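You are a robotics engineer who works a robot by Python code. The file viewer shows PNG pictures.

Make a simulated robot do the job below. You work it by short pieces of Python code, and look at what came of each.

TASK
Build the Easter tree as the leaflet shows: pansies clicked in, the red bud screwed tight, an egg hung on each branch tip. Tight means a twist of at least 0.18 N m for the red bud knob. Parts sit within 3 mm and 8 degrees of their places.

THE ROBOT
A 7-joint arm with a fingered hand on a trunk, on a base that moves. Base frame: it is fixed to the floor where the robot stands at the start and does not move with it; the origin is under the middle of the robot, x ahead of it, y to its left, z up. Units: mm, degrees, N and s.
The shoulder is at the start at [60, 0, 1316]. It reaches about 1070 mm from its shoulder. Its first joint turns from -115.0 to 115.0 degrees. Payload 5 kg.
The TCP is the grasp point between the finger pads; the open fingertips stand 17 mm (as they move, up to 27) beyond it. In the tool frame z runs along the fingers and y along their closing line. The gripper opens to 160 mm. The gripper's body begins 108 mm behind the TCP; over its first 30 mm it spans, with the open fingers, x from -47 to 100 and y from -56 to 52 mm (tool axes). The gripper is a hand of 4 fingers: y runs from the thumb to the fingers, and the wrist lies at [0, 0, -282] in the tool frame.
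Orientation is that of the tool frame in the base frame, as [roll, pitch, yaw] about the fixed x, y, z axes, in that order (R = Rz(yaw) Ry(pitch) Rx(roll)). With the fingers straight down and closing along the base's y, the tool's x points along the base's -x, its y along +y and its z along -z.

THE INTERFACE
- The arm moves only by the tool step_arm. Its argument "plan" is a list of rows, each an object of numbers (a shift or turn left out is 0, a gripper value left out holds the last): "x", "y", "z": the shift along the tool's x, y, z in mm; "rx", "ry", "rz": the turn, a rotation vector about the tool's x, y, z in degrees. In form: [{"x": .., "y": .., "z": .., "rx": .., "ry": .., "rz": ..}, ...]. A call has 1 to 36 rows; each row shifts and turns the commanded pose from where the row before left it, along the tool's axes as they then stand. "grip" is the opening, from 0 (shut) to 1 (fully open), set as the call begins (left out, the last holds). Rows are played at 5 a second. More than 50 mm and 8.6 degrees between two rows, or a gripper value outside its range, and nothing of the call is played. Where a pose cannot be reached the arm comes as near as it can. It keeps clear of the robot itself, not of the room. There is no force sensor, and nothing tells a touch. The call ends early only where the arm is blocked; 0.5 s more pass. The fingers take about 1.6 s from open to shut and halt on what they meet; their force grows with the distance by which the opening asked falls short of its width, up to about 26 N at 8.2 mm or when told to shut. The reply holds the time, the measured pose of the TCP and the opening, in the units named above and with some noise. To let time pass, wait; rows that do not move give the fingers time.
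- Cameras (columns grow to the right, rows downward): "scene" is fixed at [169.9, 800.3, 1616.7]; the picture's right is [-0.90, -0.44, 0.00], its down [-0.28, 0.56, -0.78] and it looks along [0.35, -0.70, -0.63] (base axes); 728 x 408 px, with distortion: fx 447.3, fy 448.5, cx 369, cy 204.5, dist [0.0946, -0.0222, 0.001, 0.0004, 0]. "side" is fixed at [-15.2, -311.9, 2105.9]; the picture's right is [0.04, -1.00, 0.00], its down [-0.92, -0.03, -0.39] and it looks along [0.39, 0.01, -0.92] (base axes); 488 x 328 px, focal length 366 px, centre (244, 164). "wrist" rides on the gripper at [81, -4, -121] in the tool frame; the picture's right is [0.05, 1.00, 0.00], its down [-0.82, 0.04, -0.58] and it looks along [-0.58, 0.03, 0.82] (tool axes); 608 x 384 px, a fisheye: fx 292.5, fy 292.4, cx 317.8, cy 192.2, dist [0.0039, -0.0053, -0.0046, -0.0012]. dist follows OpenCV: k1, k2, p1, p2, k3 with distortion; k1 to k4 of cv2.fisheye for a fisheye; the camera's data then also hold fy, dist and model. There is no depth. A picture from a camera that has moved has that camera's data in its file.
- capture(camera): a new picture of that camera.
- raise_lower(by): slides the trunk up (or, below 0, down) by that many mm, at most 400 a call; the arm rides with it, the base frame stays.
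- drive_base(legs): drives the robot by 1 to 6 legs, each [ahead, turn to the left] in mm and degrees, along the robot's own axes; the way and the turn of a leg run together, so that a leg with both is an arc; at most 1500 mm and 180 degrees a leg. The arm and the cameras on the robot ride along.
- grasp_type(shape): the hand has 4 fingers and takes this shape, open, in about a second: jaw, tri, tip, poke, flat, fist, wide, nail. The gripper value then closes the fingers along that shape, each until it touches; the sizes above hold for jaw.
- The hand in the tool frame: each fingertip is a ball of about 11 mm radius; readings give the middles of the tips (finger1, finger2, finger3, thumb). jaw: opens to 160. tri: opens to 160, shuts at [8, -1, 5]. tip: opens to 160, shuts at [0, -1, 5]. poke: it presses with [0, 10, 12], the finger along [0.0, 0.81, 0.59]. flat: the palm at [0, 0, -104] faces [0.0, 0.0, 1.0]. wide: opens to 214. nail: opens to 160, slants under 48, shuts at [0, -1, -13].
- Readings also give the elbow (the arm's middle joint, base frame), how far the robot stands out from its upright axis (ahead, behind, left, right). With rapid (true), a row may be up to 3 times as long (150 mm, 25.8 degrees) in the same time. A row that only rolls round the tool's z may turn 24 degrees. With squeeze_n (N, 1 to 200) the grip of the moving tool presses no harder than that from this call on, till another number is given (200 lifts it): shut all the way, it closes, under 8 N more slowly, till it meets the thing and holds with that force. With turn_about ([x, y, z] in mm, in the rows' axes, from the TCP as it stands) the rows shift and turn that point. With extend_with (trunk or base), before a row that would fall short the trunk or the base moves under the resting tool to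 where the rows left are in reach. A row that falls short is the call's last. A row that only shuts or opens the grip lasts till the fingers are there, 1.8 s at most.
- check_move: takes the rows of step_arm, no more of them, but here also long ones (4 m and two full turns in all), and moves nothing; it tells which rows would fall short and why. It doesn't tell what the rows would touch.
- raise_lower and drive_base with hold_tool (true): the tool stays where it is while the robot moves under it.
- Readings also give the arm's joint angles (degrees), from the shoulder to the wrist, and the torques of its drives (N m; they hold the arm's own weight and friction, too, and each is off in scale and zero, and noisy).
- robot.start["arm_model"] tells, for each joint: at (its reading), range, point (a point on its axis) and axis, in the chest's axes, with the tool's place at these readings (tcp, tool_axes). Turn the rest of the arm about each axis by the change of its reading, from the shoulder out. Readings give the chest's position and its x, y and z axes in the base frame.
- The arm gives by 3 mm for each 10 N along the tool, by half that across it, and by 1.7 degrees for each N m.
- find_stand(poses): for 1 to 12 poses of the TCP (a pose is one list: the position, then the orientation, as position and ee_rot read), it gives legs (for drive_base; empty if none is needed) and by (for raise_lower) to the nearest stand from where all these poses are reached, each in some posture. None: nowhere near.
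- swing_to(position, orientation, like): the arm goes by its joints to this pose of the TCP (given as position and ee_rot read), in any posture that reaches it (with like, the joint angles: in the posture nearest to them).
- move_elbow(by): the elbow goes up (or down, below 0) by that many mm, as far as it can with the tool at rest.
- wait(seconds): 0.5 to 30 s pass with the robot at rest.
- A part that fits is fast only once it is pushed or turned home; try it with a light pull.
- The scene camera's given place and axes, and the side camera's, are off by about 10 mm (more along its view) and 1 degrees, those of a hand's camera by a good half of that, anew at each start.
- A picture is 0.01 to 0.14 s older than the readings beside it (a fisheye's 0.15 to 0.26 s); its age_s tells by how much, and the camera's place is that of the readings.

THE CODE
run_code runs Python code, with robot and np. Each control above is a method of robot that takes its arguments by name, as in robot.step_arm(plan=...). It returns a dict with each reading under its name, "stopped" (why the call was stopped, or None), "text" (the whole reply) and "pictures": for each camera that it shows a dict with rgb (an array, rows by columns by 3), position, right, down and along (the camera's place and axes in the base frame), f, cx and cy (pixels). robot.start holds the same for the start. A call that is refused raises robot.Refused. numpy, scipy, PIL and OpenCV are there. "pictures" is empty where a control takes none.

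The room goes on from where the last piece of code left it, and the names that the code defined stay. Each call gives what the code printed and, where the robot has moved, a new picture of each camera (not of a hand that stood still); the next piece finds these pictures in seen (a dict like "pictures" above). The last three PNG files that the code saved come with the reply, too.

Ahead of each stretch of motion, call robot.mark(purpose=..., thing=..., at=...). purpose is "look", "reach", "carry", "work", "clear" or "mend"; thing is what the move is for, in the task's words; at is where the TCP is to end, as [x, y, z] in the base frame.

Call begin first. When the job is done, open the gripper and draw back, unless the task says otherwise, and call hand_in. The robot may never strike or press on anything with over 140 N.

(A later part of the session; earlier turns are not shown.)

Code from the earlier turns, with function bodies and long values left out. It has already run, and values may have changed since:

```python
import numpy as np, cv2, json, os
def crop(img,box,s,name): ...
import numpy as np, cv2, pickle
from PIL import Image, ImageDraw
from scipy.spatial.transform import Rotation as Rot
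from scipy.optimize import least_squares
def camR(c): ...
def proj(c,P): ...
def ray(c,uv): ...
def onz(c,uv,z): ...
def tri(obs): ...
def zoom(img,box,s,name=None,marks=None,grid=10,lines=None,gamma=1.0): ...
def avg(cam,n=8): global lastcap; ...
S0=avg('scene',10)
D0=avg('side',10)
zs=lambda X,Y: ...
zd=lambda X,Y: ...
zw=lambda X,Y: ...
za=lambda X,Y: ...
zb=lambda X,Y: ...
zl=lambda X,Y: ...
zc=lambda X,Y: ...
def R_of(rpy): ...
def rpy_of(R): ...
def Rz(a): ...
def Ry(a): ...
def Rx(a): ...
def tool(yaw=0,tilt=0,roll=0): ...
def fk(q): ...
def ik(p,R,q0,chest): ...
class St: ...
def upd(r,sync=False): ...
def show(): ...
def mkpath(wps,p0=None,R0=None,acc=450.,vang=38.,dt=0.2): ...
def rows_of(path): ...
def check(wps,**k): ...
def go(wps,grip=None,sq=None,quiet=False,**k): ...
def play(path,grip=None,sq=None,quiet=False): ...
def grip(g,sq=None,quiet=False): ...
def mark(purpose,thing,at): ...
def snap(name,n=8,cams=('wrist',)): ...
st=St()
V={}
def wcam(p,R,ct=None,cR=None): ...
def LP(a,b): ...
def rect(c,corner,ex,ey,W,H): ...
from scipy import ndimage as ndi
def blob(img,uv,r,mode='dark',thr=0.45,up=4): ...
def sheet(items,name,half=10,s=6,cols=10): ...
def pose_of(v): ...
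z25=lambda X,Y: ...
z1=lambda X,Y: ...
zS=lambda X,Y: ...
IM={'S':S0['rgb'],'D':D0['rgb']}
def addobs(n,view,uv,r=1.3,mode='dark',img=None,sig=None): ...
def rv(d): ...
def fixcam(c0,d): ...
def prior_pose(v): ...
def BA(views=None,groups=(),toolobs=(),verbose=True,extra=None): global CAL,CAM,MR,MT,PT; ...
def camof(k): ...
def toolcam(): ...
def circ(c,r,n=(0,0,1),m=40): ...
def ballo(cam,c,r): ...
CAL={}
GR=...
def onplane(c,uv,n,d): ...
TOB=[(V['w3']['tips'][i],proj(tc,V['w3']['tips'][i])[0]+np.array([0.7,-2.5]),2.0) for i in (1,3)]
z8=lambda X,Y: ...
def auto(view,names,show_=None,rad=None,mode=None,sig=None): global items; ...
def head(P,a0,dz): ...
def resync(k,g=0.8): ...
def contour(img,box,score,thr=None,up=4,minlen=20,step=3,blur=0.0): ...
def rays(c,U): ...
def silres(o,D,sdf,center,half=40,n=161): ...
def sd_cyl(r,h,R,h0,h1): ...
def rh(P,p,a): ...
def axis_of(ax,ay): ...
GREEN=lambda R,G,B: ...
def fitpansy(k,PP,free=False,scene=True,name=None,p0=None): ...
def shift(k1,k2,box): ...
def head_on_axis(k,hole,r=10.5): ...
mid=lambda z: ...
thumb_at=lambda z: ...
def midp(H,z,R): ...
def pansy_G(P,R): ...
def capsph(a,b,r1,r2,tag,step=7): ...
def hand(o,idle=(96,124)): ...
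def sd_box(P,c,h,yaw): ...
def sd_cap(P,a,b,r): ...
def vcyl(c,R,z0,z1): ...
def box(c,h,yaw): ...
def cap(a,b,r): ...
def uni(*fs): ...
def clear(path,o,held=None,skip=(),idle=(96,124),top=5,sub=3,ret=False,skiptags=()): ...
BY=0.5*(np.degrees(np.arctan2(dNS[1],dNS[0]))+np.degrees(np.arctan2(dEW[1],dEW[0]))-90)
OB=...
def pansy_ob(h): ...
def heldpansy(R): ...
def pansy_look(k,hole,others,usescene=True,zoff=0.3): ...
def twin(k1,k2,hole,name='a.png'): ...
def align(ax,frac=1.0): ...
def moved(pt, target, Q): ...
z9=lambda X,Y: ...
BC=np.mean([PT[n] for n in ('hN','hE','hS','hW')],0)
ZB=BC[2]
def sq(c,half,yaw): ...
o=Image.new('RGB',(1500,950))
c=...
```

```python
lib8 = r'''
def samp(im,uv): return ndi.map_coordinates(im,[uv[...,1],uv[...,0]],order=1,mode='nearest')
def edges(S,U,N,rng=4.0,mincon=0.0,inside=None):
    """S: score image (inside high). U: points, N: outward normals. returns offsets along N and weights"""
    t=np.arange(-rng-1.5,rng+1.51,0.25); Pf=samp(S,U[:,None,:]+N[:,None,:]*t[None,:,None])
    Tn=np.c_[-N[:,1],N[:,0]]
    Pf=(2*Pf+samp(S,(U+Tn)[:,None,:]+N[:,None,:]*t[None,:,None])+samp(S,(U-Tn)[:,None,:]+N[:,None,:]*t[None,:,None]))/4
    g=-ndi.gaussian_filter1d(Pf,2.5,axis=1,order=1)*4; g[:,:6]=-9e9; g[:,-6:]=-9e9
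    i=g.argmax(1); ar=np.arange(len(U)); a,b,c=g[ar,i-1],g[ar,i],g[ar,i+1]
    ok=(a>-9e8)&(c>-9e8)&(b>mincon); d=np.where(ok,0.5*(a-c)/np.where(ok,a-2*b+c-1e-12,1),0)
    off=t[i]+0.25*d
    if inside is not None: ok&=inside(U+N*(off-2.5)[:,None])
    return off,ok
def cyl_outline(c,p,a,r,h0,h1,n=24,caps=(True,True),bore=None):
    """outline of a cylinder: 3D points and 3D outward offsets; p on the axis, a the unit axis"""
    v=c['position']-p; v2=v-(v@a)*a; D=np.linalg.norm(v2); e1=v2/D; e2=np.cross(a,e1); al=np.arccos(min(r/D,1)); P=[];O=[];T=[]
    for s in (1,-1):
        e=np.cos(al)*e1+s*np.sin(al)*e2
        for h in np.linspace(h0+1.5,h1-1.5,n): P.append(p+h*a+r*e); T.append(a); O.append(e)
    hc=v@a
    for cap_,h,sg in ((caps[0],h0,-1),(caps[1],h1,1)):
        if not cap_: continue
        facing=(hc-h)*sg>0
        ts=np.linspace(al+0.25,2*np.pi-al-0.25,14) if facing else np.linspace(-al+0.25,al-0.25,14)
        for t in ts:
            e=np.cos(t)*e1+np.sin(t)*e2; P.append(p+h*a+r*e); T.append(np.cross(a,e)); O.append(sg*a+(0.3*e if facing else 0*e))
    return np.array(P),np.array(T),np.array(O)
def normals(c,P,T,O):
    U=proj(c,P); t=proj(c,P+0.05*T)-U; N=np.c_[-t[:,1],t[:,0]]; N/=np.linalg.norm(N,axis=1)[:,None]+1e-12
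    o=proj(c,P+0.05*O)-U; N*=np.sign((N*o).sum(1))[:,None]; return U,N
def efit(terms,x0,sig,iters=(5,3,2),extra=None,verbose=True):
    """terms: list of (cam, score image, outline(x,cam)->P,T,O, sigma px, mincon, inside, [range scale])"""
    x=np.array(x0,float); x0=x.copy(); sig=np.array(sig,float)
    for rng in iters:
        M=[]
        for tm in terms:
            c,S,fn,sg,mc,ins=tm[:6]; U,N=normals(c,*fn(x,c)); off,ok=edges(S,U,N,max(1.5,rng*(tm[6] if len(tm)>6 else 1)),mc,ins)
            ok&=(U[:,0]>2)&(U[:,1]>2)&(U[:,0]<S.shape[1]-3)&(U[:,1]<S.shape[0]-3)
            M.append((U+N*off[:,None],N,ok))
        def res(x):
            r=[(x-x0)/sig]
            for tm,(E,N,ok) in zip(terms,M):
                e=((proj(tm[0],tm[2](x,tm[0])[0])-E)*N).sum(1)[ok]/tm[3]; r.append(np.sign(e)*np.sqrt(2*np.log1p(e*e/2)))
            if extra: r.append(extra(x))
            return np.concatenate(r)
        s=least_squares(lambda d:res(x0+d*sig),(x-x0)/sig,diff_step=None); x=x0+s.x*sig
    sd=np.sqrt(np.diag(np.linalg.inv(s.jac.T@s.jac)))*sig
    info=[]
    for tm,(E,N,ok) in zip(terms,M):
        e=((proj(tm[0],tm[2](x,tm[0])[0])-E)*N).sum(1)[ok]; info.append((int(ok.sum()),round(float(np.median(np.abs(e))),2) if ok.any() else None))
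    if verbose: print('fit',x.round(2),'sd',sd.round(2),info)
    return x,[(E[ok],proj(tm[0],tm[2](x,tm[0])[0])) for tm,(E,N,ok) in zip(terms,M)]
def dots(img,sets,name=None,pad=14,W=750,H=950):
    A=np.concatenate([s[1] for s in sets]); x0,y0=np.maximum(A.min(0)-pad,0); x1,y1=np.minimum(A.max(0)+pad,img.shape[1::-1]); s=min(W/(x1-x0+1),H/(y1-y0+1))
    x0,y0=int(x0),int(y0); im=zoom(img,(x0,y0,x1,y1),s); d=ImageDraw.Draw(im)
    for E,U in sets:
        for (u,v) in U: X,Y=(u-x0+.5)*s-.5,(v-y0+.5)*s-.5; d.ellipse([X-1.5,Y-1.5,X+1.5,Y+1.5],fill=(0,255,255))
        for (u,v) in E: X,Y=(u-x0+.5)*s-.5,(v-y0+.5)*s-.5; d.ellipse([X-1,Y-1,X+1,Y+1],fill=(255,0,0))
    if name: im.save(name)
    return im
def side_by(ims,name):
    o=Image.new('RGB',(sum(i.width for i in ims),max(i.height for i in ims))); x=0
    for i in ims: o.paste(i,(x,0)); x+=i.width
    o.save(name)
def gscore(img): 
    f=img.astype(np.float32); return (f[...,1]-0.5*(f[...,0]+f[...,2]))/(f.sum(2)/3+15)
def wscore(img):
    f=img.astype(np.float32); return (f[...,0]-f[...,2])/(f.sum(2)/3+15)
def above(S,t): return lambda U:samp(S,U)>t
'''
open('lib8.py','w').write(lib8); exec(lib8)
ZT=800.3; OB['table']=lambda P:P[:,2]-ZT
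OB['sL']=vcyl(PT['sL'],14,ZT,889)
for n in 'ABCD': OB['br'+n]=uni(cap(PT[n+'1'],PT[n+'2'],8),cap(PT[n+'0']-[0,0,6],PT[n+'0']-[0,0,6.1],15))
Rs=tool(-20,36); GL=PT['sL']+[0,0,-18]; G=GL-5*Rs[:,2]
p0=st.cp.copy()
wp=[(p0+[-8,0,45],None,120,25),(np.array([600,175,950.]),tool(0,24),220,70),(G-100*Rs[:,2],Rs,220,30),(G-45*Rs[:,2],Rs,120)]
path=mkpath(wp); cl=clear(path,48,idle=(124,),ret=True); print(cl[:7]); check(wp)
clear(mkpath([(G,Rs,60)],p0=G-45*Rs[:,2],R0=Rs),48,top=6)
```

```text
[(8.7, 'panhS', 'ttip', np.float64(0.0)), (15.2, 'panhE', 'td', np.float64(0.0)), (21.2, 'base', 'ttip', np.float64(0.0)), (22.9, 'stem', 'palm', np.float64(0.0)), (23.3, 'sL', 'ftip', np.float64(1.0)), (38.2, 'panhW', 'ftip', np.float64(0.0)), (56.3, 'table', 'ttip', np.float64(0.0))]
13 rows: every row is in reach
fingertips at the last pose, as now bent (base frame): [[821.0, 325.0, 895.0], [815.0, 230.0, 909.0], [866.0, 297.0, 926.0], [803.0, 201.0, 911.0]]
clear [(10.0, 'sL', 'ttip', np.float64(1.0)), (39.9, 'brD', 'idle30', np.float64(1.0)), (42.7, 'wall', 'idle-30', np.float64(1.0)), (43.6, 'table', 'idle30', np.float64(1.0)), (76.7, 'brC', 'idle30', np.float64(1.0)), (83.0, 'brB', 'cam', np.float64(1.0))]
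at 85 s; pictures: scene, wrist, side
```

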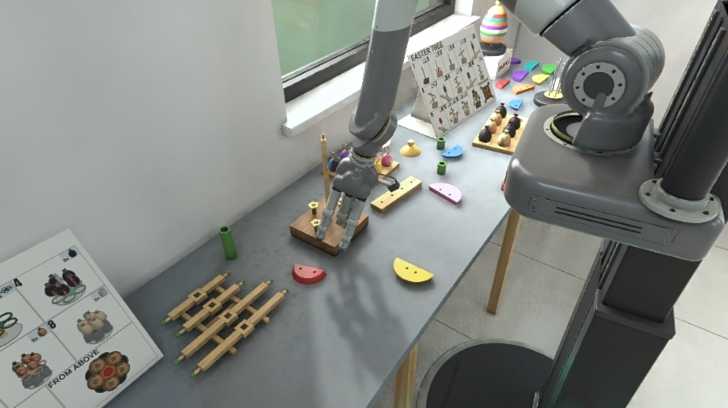

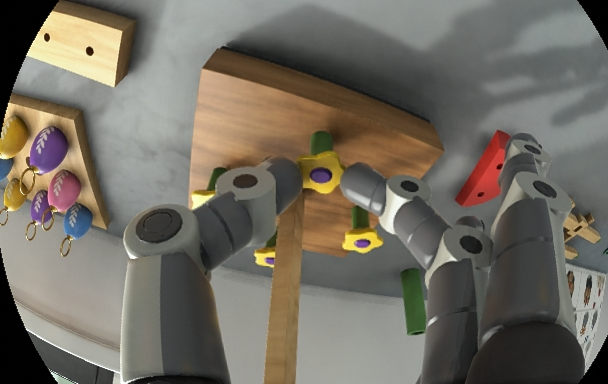

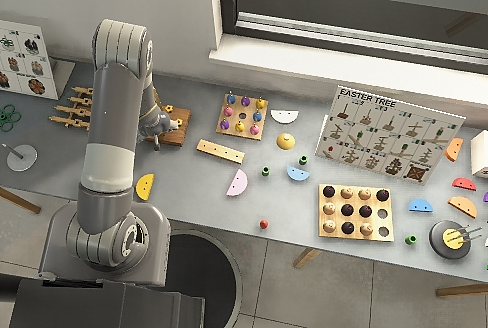

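```python
mark('reach','long green spacer',G)
go(wp,grip=0.3)
c=snap('w41',8,cams=('wrist','scene')); cm=camof('w41')
def fit_standing(keys,p0,H,r=14.0,name='a.png',free=False):
    terms=[]
    for k in keys:
        img=S0['rgb'] if k=='S' else D0['rgb'] if k=='D' else V[k]['rgb']; c=camof(k); S=gscore(img)
        fn=lambda x,c:cyl_outline(c,x[:3],np.array([0,0,1.]),x[3],-x[4],0)
        terms.append((c,S,fn,0.3 if k not in 'SD' else 0.25,0.02,above(S,0.15),1 if k not in 'SD' else 0.4))
    x,sets=efit(terms,np.r_[p0,r,H],[3,3,1.0,0.5 if free else 0.1,1.0 if free else 0.3])
    side_by([dots(S0['rgb'] if k=='S' else D0['rgb'] if k=='D' else V[k]['rgb'],[s],W=1500/len(keys)) for k,s in zip(keys,sets)],name)
    return x
x=fit_standing(['w41','w20','w35','S'],PT['sL'],88.5,free=True)
zoom(c['rgb'],(0,0,608,384),2.5,'b.png',grid=20,marks=proj(cm,[PT[n+k] for n in 'ABCD' for k in '012']+[PT['sL'],PT['rd1'],PT['rd2']]))
```

```text
t 87.6 stopped None pos [810.3, 218.3, 912.2] cmd [809.1 216.7 911.3] dp [1.2 1.6 0.9] drot [-0.08  0.24  0.18]
  open 47.3 tip tips [[30.0, 121.8, -12.5], [0.2, 33.9, 6.0], [-29.8, 124.9, -15.5], [-0.6, -37.6, 4.0]]
  q [-17.7, 63.3, 13.4, 87.6, -101.9, 40.0, 22.8] tau [1.3, -47.4, 4.7, -6.48, -0.45, 0.36, 0.21] elbow [473.3, 119.7, 1453.6] chest [69.6, -0.7, 1314.8]
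fit [836.57 207.2  886.96  13.34  87.18] sd [0.04 0.03 0.06 0.02 0.12] [(76, 0.13), (73, 0.11), (76, 0.57), (71, 0.32)]
at 88 s; pictures: scene, wrist, side, a.png, b.png
```

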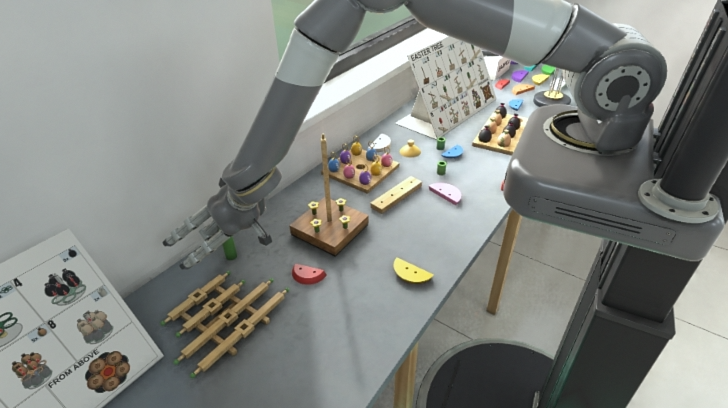

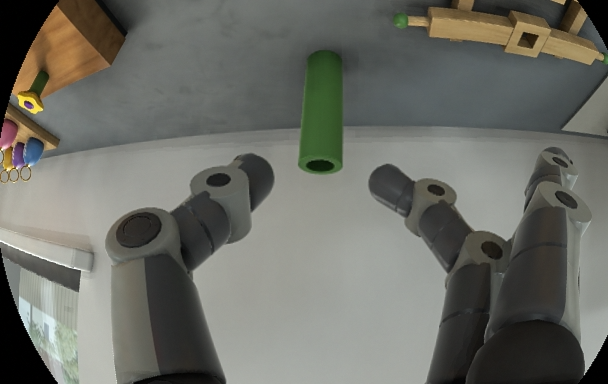

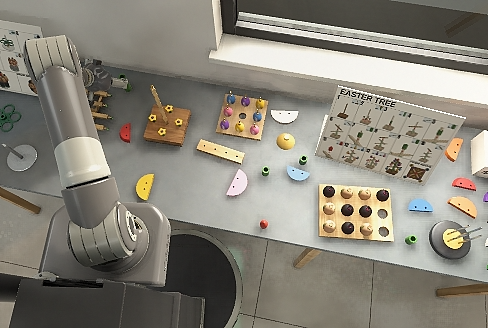

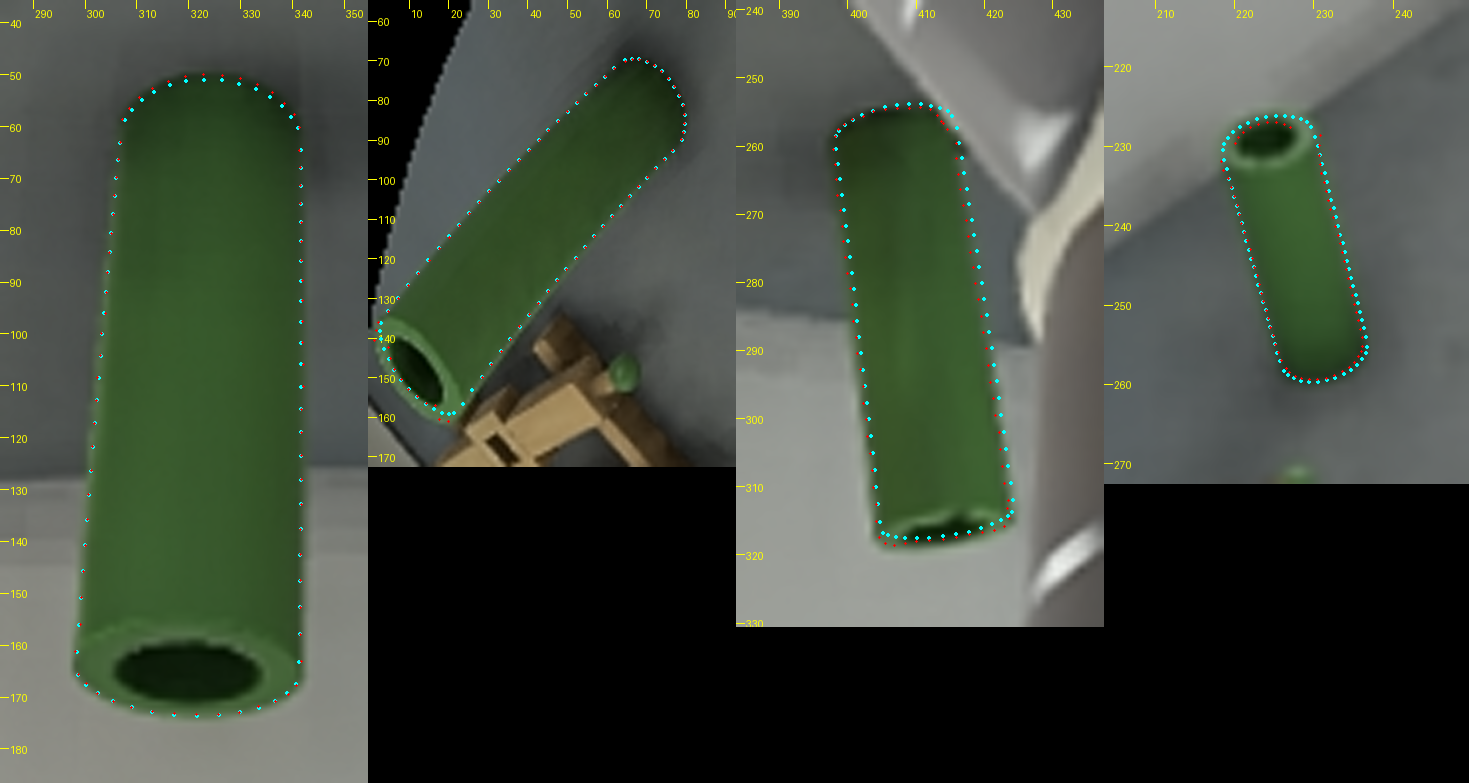

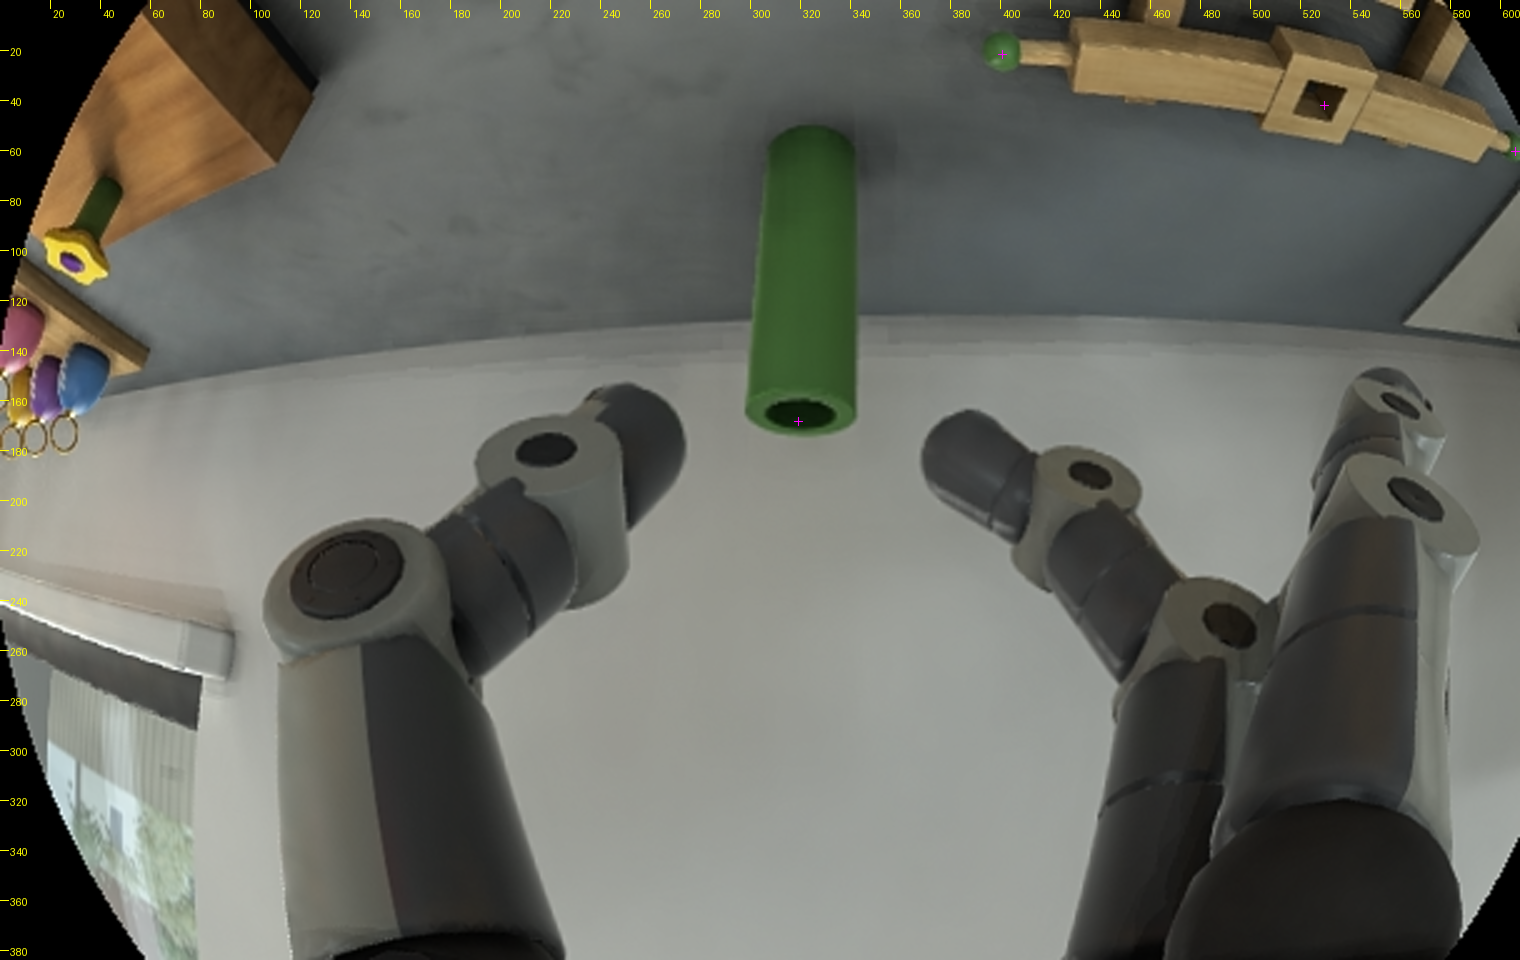

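```python
IM['w41']=V['w41']['rgb']; items=[]
addobs('D2','w41',z25(1002,51),7,'green',sig=0.4); addobs('D0','w41',z25(1321,100),mode=None,sig=0.6); addobs('sL','w41',(319.8,165.2),mode=None,sig=0.4)
BA(groups=GR,toolobs=TOB,verbose=False); print(PT['sL'].round(2),(CAL['pose']['w41'][0]-st.cp).round(2))
x=fit_standing(['w41','w20','S'],PT['sL'],88,r=13.5,free=True)
resync('w41',1.0); XL=x[:3].copy()
G=XL+[0,0,-18]-5*Rs[:,2]
go([(G,Rs,70)])
c=snap('w42',8); V['w42']['free']=True
x=fit_standing(['w42'],XL,x[4],r=x[3],name='b.png'); p,R=prior_pose(V['w42']); print('grip point in tool',(R.T@(x[:3]+[0,0,-18]-p)).round(2))
```

```text
cost 67.9 n 272 mount [  80.08   -6.22 -120.37] [ 0.27  0.6  -0.65] sd [0.36 0.32 0.77 0.06 0.05 0.05]
[836.76 207.04 887.86] [0.48 0.2  1.81]
fit [836.57 207.17 887.67  13.32  88.27] sd [0.04 0.03 0.07 0.02 0.12] [(75, 0.08), (70, 0.09), (67, 0.29)]
t 89.0 stopped None pos [832.3, 208.3, 873.7] cmd [833.8 208.2 873.7] dp [-1.5  0.1 -0. ] drot [-0.04  0.12  0.04]
  open 47.3 tip tips [[30.0, 121.8, -12.5], [0.2, 33.9, 6.0], [-29.8, 124.9, -15.5], [-0.6, -37.6, 4.0]]
  q [-17.2, 69.5, 12.3, 80.9, -102.0, 38.2, 21.9] tau [1.48, -47.19, 4.6, -7.09, -0.49, 0.38, 0.21] elbow [482.5, 120.0, 1415.7] chest [69.5, -0.7, 1314.8]
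fit [836.25 206.99 887.71  13.55  87.95] sd [0.43 0.14 0.15 0.05 0.27] [(72, 0.12)]
grip point in tool [-0.66 -0.02  5.56]
at 89 s; pictures: scene, wrist, side, a.png, b.png
```

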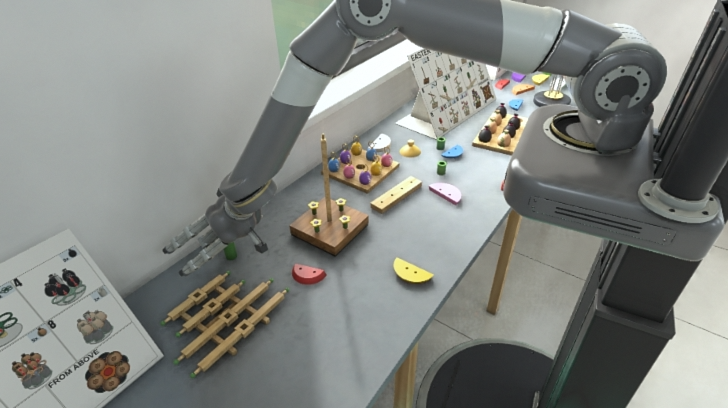

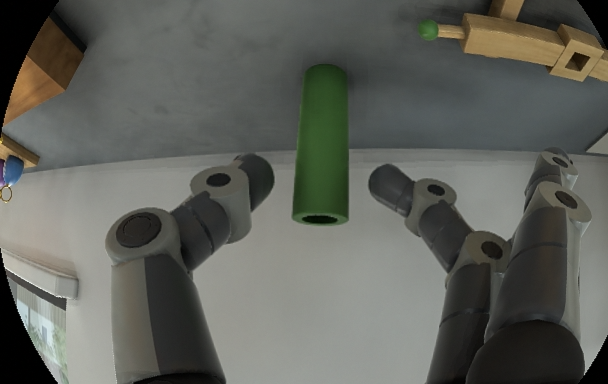

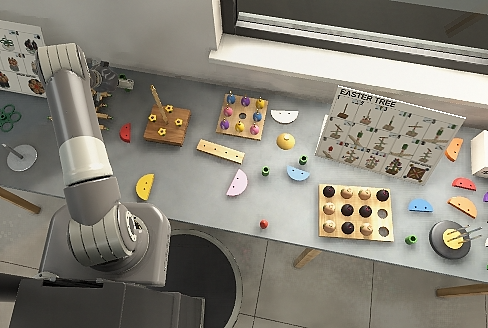

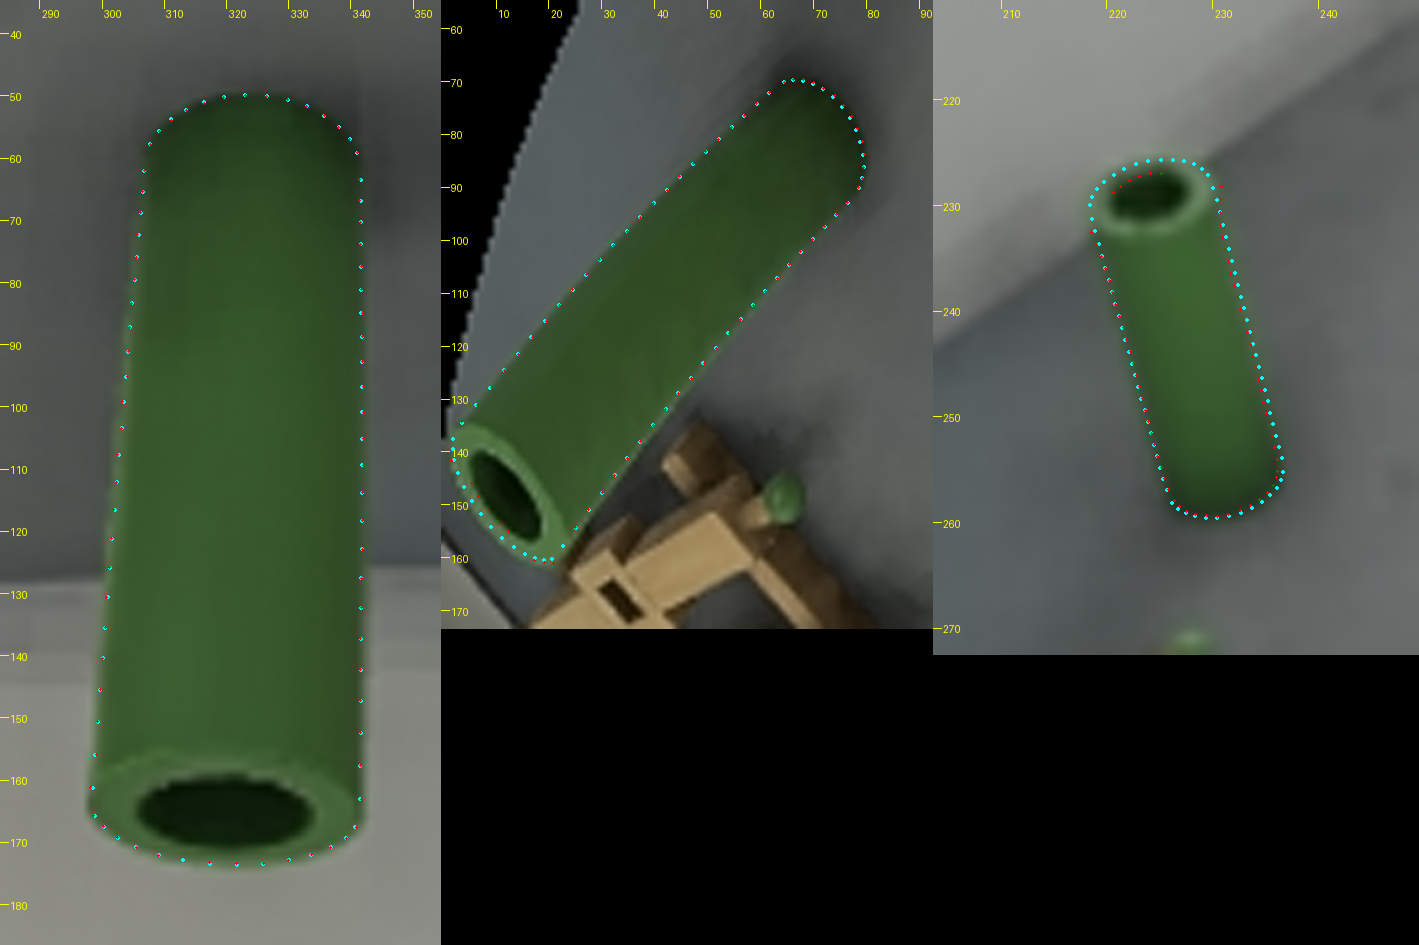

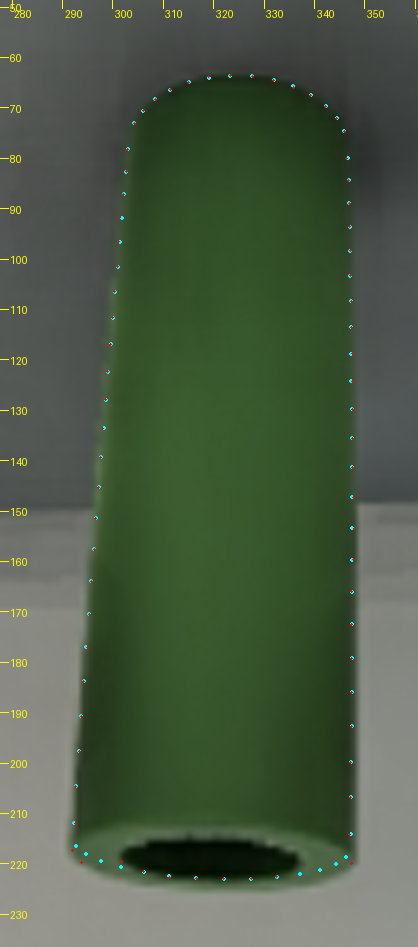

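```python
grip(0.0,sq=14)
c=snap('w43',8)
HL=88.0; RSP=13.5
def heldcyl(R,top,H,r=14):
    up=R.T@[0,0,1.]; c=np.array([0,0,5.]); hs=np.linspace(top-r*0.5,top-H+r*0.5,6); return np.array([c+up*h for h in hs]),np.full(6,r)
del OB['sL']
ZTOP=1094.0
H=np.array([BC[0],BC[1],ZTOP+14+HL-18])-5*Rs[:,2]
wp=[(st.cp+[0,0,60],None,120,40),(np.array([740,130,1190.]),Rs,230,90),(H+[0,0,16],Rs,200,14),(H,Rs,80)]
path=mkpath(wp); clear(path,27,heldcyl(Rs,18,HL),skip=('table',),top=5,idle=(94,112)); check(wp)
mark('carry','long green spacer',[BC[0],BC[1],ZB+74])
go(wp)
c=snap('w44',10,cams=('wrist','scene','side'))
zoom(c['rgb'],(240,0,400,240),5,'a.png'); zoom(V['w44_scene']['rgb'],(295,85,355,160),14,'b.png')
```

```text
t 90.7 stopped None pos [832.8, 209.2, 873.6] cmd [833.8 208.2 873.7] dp [-1.   1.  -0.1] drot [ 0.03  0.09 -0.3 ]
  open 24.8 tip tips [[29.8, 111.4, -4.0], [-0.1, 20.9, 4.9], [-30.2, 113.7, -5.7], [-0.1, -24.1, 4.4]]
  q [-17.2, 69.6, 12.4, 80.6, -101.6, 38.5, 21.7] tau [1.65, -48.28, 4.73, -6.86, -0.41, 0.46, 0.1] elbow [483.6, 121.3, 1413.6] chest [69.5, -0.6, 1314.8]
clear [(7.0, 'stem', 'held', np.float64(1.0)), (38.6, 'brD', 'idle30', np.float64(0.0)), (42.7, 'wall', 'idle-30', np.float64(0.0)), (76.4, 'brC', 'idle30', np.float64(0.0)), (81.8, 'brB', 'cam', np.float64(0.0))]
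14 rows: every row is in reach
fingertips at the last pose, as now bent (base frame): [[669.0, 130.0, 1166.0], [666.0, 36.0, 1177.0], [714.0, 117.0, 1203.0], [650.0, -6.0, 1177.0]]
t 94.0 stopped None pos [653.2, 15.3, 1181.8] cmd [ 658.4   16.4 1182. ] dp [-5.2 -1.1 -0.2] drot [ 0.08 -0.03 -0.14]
  open 25.1 tip tips [[29.4, 96.1, 4.9], [-0.1, 20.9, 4.9], [-29.2, 95.0, 5.1], [-0.1, -24.1, 4.4]]
  q [6.6, 9.4, 18.5, 132.4, -79.6, 24.9, 1.0] tau [1.45, -23.24, 3.4, -8.23, -0.28, 0.15, 0.08] elbow [228.5, 2.1, 1689.3] chest [69.1, 0.6, 1315.5]
at 94 s; pictures: scene, wrist, side, a.png, b.png
```

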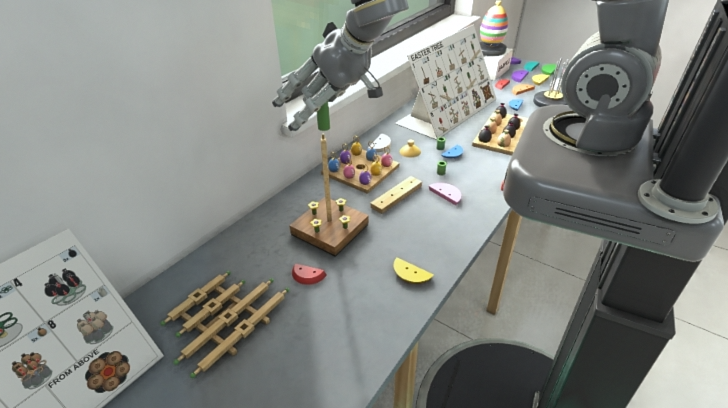

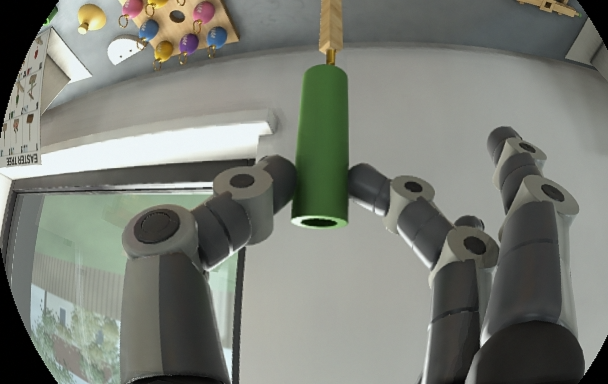

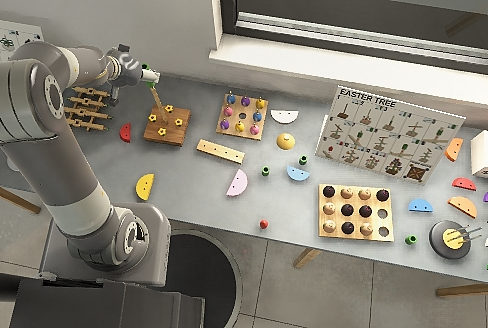

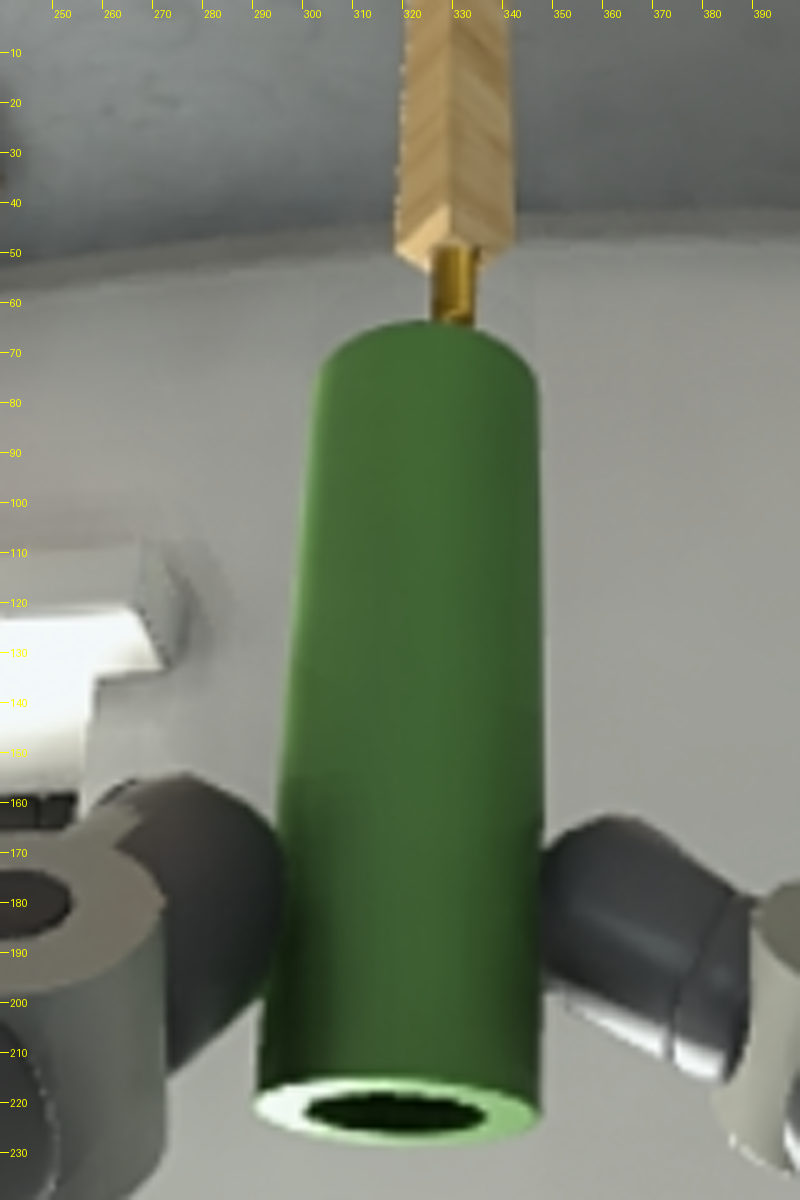

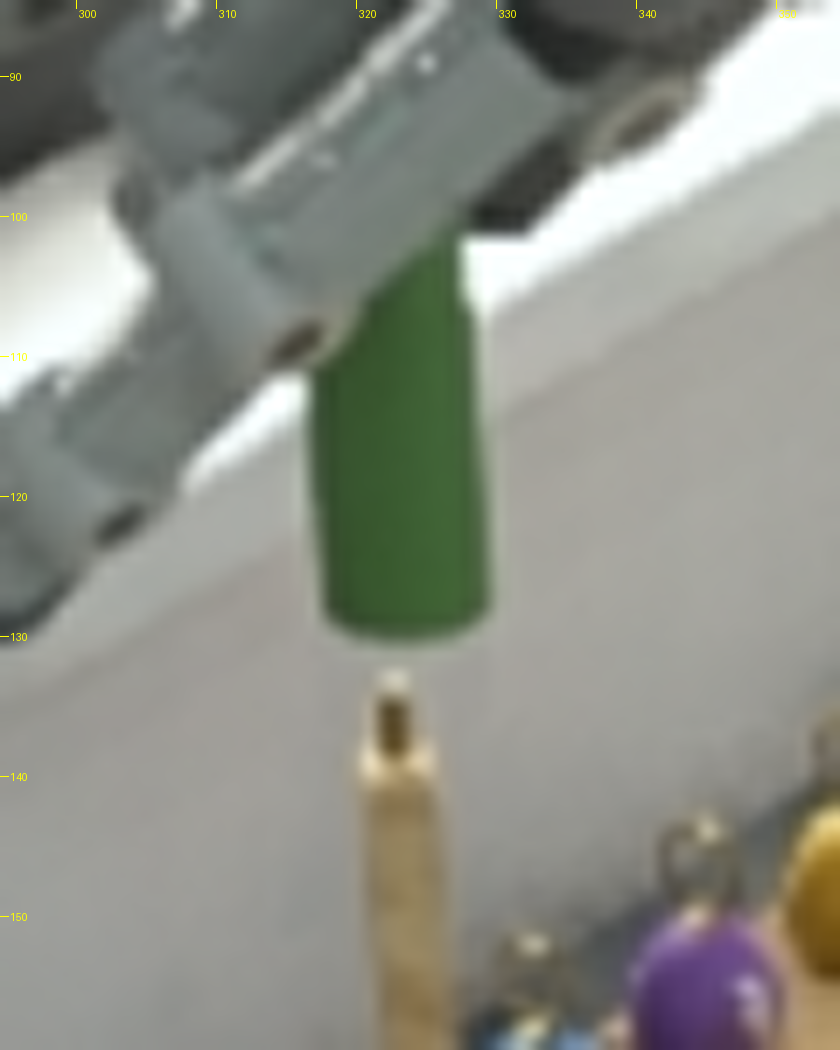

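```python
import re
def ftips(rows):
    r=robot.check_move(plan=rows); m=re.search(r'\(base frame\): (\[\[.*\]\])',r['text']); return (np.array(json.loads(m.group(1))) if m else None),r
T=np.array(st.r['fingertips'])
f,r=ftips([{'x':0.}]); print(r['text']); print('mine cmd',(st.cp+T@st.cR.T).round(1).tolist()); print('mine meas',(st.p+T@st.R.T).round(1).tolist())
for d in ([900,0,0],[-900,0,0],[0,900,0],[0,0,900]):
    f,r=ftips([dict(zip('xyz',map(float,d)))]); print(d,None if f is None else (f-(st.cp+(T+d)@st.cR.T)).mean(0).round(1), r['text'][:150])
```

```text
every row is in reach
fingertips at the last pose, as now bent (base frame): [[669.0, 115.0, 1159.0], [666.0, 36.0, 1177.0], [714.0, 96.0, 1194.0], [650.0, -6.0, 1177.0]]
mine cmd [[671.6, 113.8, 1160.8], [668.3, 35.0, 1178.1], [715.9, 96.5, 1195.1], [652.6, -7.2, 1178.5]]
mine meas [[666.7, 112.7, 1160.7], [663.2, 33.9, 1177.9], [710.9, 95.3, 1195.0], [647.4, -8.2, 1178.3]]
[900, 0, 0] [-1.2  2.7 -2.6] would fall short: row 1 (row 1: joint 4 at its end (1 is at the shoulder); short by 777.0 mm and 0.0 degrees; the last pose is in reach with the trunk
[-900, 0, 0] [-4.6 -2.   0.1] would fall short: row 1 (row 1: the arm is stretched; short by 465.0 mm and 0.0 degrees; no clear posture reaches the last pose from here; with extend
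[0, 900, 0] [-0.7 -0.3  0.4] would fall short: row 1 (row 1: the arm is stretched; short by 387.0 mm and 0.0 degrees; no clear posture reaches the last pose from here; with extend
[0, 0, 900] [-1.5 -0.1 -0.5] would fall short: row 1 (row 1: the arm is stretched; short by 325.0 mm and 0.0 degrees; no clear posture reaches the last pose from here; it does wit
at 94 s; pictures: scene, wrist, side
```

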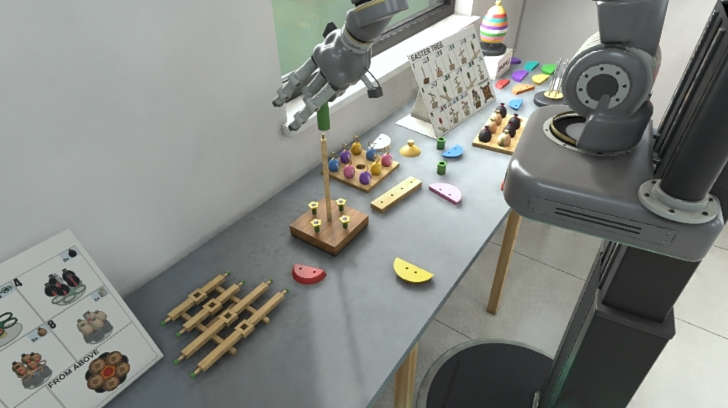

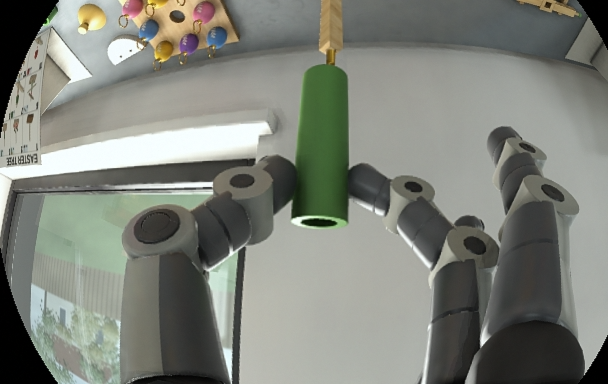

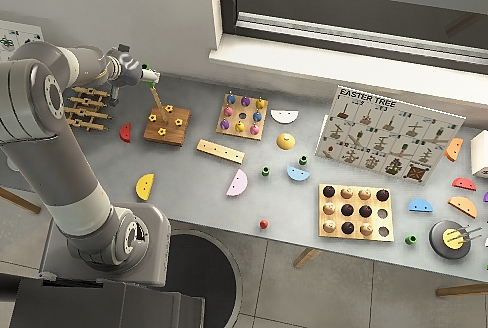

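```python
lib9 = r'''
def getcmd():
    T=np.array(st.r['fingertips']); A=[];B=[]
    for d in ([700.3,0,0],[-700.6,0.4,0],[0,700.2,0.5],[0.3,-700.7,0],[0,0.2,700.4],[0.5,0,-700.1]):
        f,r=ftips([dict(zip('xyz',map(float,d)))]); A.append(T+d); B.append(f)
    A=np.concatenate(A); B=np.concatenate(B); R=Rot.align_vectors(B-B.mean(0),A-A.mean(0))[0].as_matrix(); p=B.mean(0)-R@A.mean(0)
    print('cmd fix',(p-st.cp).round(2),np.degrees(Rot.from_matrix(R@st.cR.T).as_rotvec()).round(3),'rms',(B-p-A@R.T).std().round(2))
    st.cp,st.cR=p,R
def prism_outline(c,p,half,yaw,z0,z1,n=14):
    C=np.array([np.array([p[0],p[1],0])+Rz(yaw)@np.array([a*half,b*half,0]) for a,b in [(1,1),(-1,1),(-1,-1),(1,-1)]])
    v=np.array([p[0],p[1],0])-np.r_[c['position'][:2],0]; e=np.array([-v[1],v[0],0])/np.linalg.norm(v)
    D=C-np.r_[c['position'][:2],0]; a=(D@e)/(D@v); P=[];O=[]
    for i,s in ((a.argmax(),1),(a.argmin(),-1)):
        for z in np.linspace(z0,z1,n): P.append(C[i]+[0,0,z]); O.append(s*e)
    return np.array(P),np.tile([0,0,1.],(len(P),1)),np.array(O)
def movecam(c,d):
    c2=dict(c); M=camR(c)@rv(d[3:6]).T; c2.update(position=c['position']+d[:3],right=M[0],down=M[1],along=M[2]); return c2
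def lum(img): f=img.astype(np.float32); return np.log(0.3*f[...,0]+0.59*f[...,1]+0.11*f[...,2]+15)
'''
open('lib9.py','w').write(lib9); exec(lib9)
getcmd(); show()
def fit_stem(k,view,z0,z1,p0=None,yaw=None):
    c=camof(view); img=V[k]['rgb']; S=wscore(img); p0=BC if p0 is None else p0
    x,sets=efit([(c,S,lambda x,c:prism_outline(c,x,x[2],BY+45,z0,z1),0.3,0.02,above(S,0.15))],[p0[0],p0[1],6],[1.5,1.5,0.3],iters=(4,2,2))
    return x,sets
def fit_held(k,top0,ax0,H,others=('S',),sigp=1.0,r=RSP,name='a.png',hr=None):
    terms=[]; imgs=[]
    for vw in (k,)+tuple(others):
        img=V[k+{'S':'_scene','D':'_side'}.get(vw,'')]['rgb']; S=gscore(img); w=vw==k
        fn=(lambda x,c:cyl_outline(c,x[:3],axis_of(x[3],x[4]),x[5],-H,0)) if w else (lambda x,c,vw=vw:cyl_outline(c,x[:3],axis_of(x[3],x[4]),x[6],-H,-(hr or {}).get(vw,0),n=12,caps=(True,False)))
        terms.append((camof(vw),S,fn,0.3 if w else 0.25,0.02,above(S,0.15),1 if w else 0.5)); imgs.append(img)
    x,sets=efit(terms,np.r_[top0,ax0,r,r],[sigp]*3+[2,2,0.12,0.4])
    if name: side_by([dots(i,[s],W=1500/len(imgs)) for i,s in zip(imgs,sets)],name)
    a=axis_of(x[3],x[4]); return x[:3],a,x[:3]-H*a
p,R=prior_pose(V['w44']); top0=p+R@(np.array([-0.66,0,5.56]))+[0,0,18]
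print('wrist only'); t,a,b=fit_held('w44',top0,[0,0],HL,others=(),name=None); print('bottom',b.round(2))
print('with scene'); t,a,b=fit_held('w44',top0,[0,0],HL,others=('S',),hr={'S':42}); print('bottom',b.round(2))
xs,s1=fit_stem('w44','w44',1030,1072); xS,s2=fit_stem('w44_scene','S',1000,1070)
print('BC',BC.round(2))
side_by([dots(V['w44']['rgb'],s1),dots(V['w44_scene']['rgb'],s2)],'b.png')
zoom(V['w44_side']['rgb'],(125,55,175,115),16,'c.png',marks=proj(CAM['D'],[t,b,BC+[0,0,259]]),lines=[proj(CAM['D'],circ(q,13.5)) for q in (t,b)])
```

```text
cmd fix [-2.79  0.44 -1.44] [ 0.061 -0.117 -0.148] rms 0.5
t 94.0 stopped None pos [653.2, 15.3, 1181.8] cmd [ 655.6   16.8 1180.6] dp [-2.4 -1.5  1.2] drot [0.01 0.09 0.01]
  open 25.1 tip tips [[29.4, 96.1, 4.9], [-0.1, 20.9, 4.9], [-29.2, 95.0, 5.1], [-0.1, -24.1, 4.4]]
  q [6.6, 9.4, 18.5, 132.4, -79.6, 24.9, 1.0] tau [1.45, -23.24, 3.4, -8.23, -0.28, 0.15, 0.08] elbow [228.5, 2.1, 1689.3] chest [69.1, 0.6, 1315.5]
wrist only
fit [ 6.58550e+02  1.38100e+01  1.19727e+03  7.00000e-01 -3.80000e-01
  1.36100e+01  1.35000e+01] sd [0.59 0.19 0.12 0.38 0.13 0.04 0.4 ] [(70, 0.11)]
bottom [ 657.48   14.38 1109.28]
with scene
fit [ 6.57910e+02  1.40100e+01  1.19742e+03  3.70000e-01 -2.60000e-01
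  1.35700e+01  1.24200e+01] sd [0.44 0.15 0.08 0.31 0.11 0.03 0.11] [(70, 0.12), (37, 0.05)]
bottom [ 657.34   14.42 1109.42]
fit [661.44  16.37   5.99] sd [1.41 0.42 0.07] [(28, 0.14)]
fit [661.04  15.32   6.05] sd [0.81 1.27 0.14] [(28, 0.25)]
BC [661.14  15.37 835.37]
at 94 s; pictures: scene, wrist, side, a.png, b.png, c.png
```

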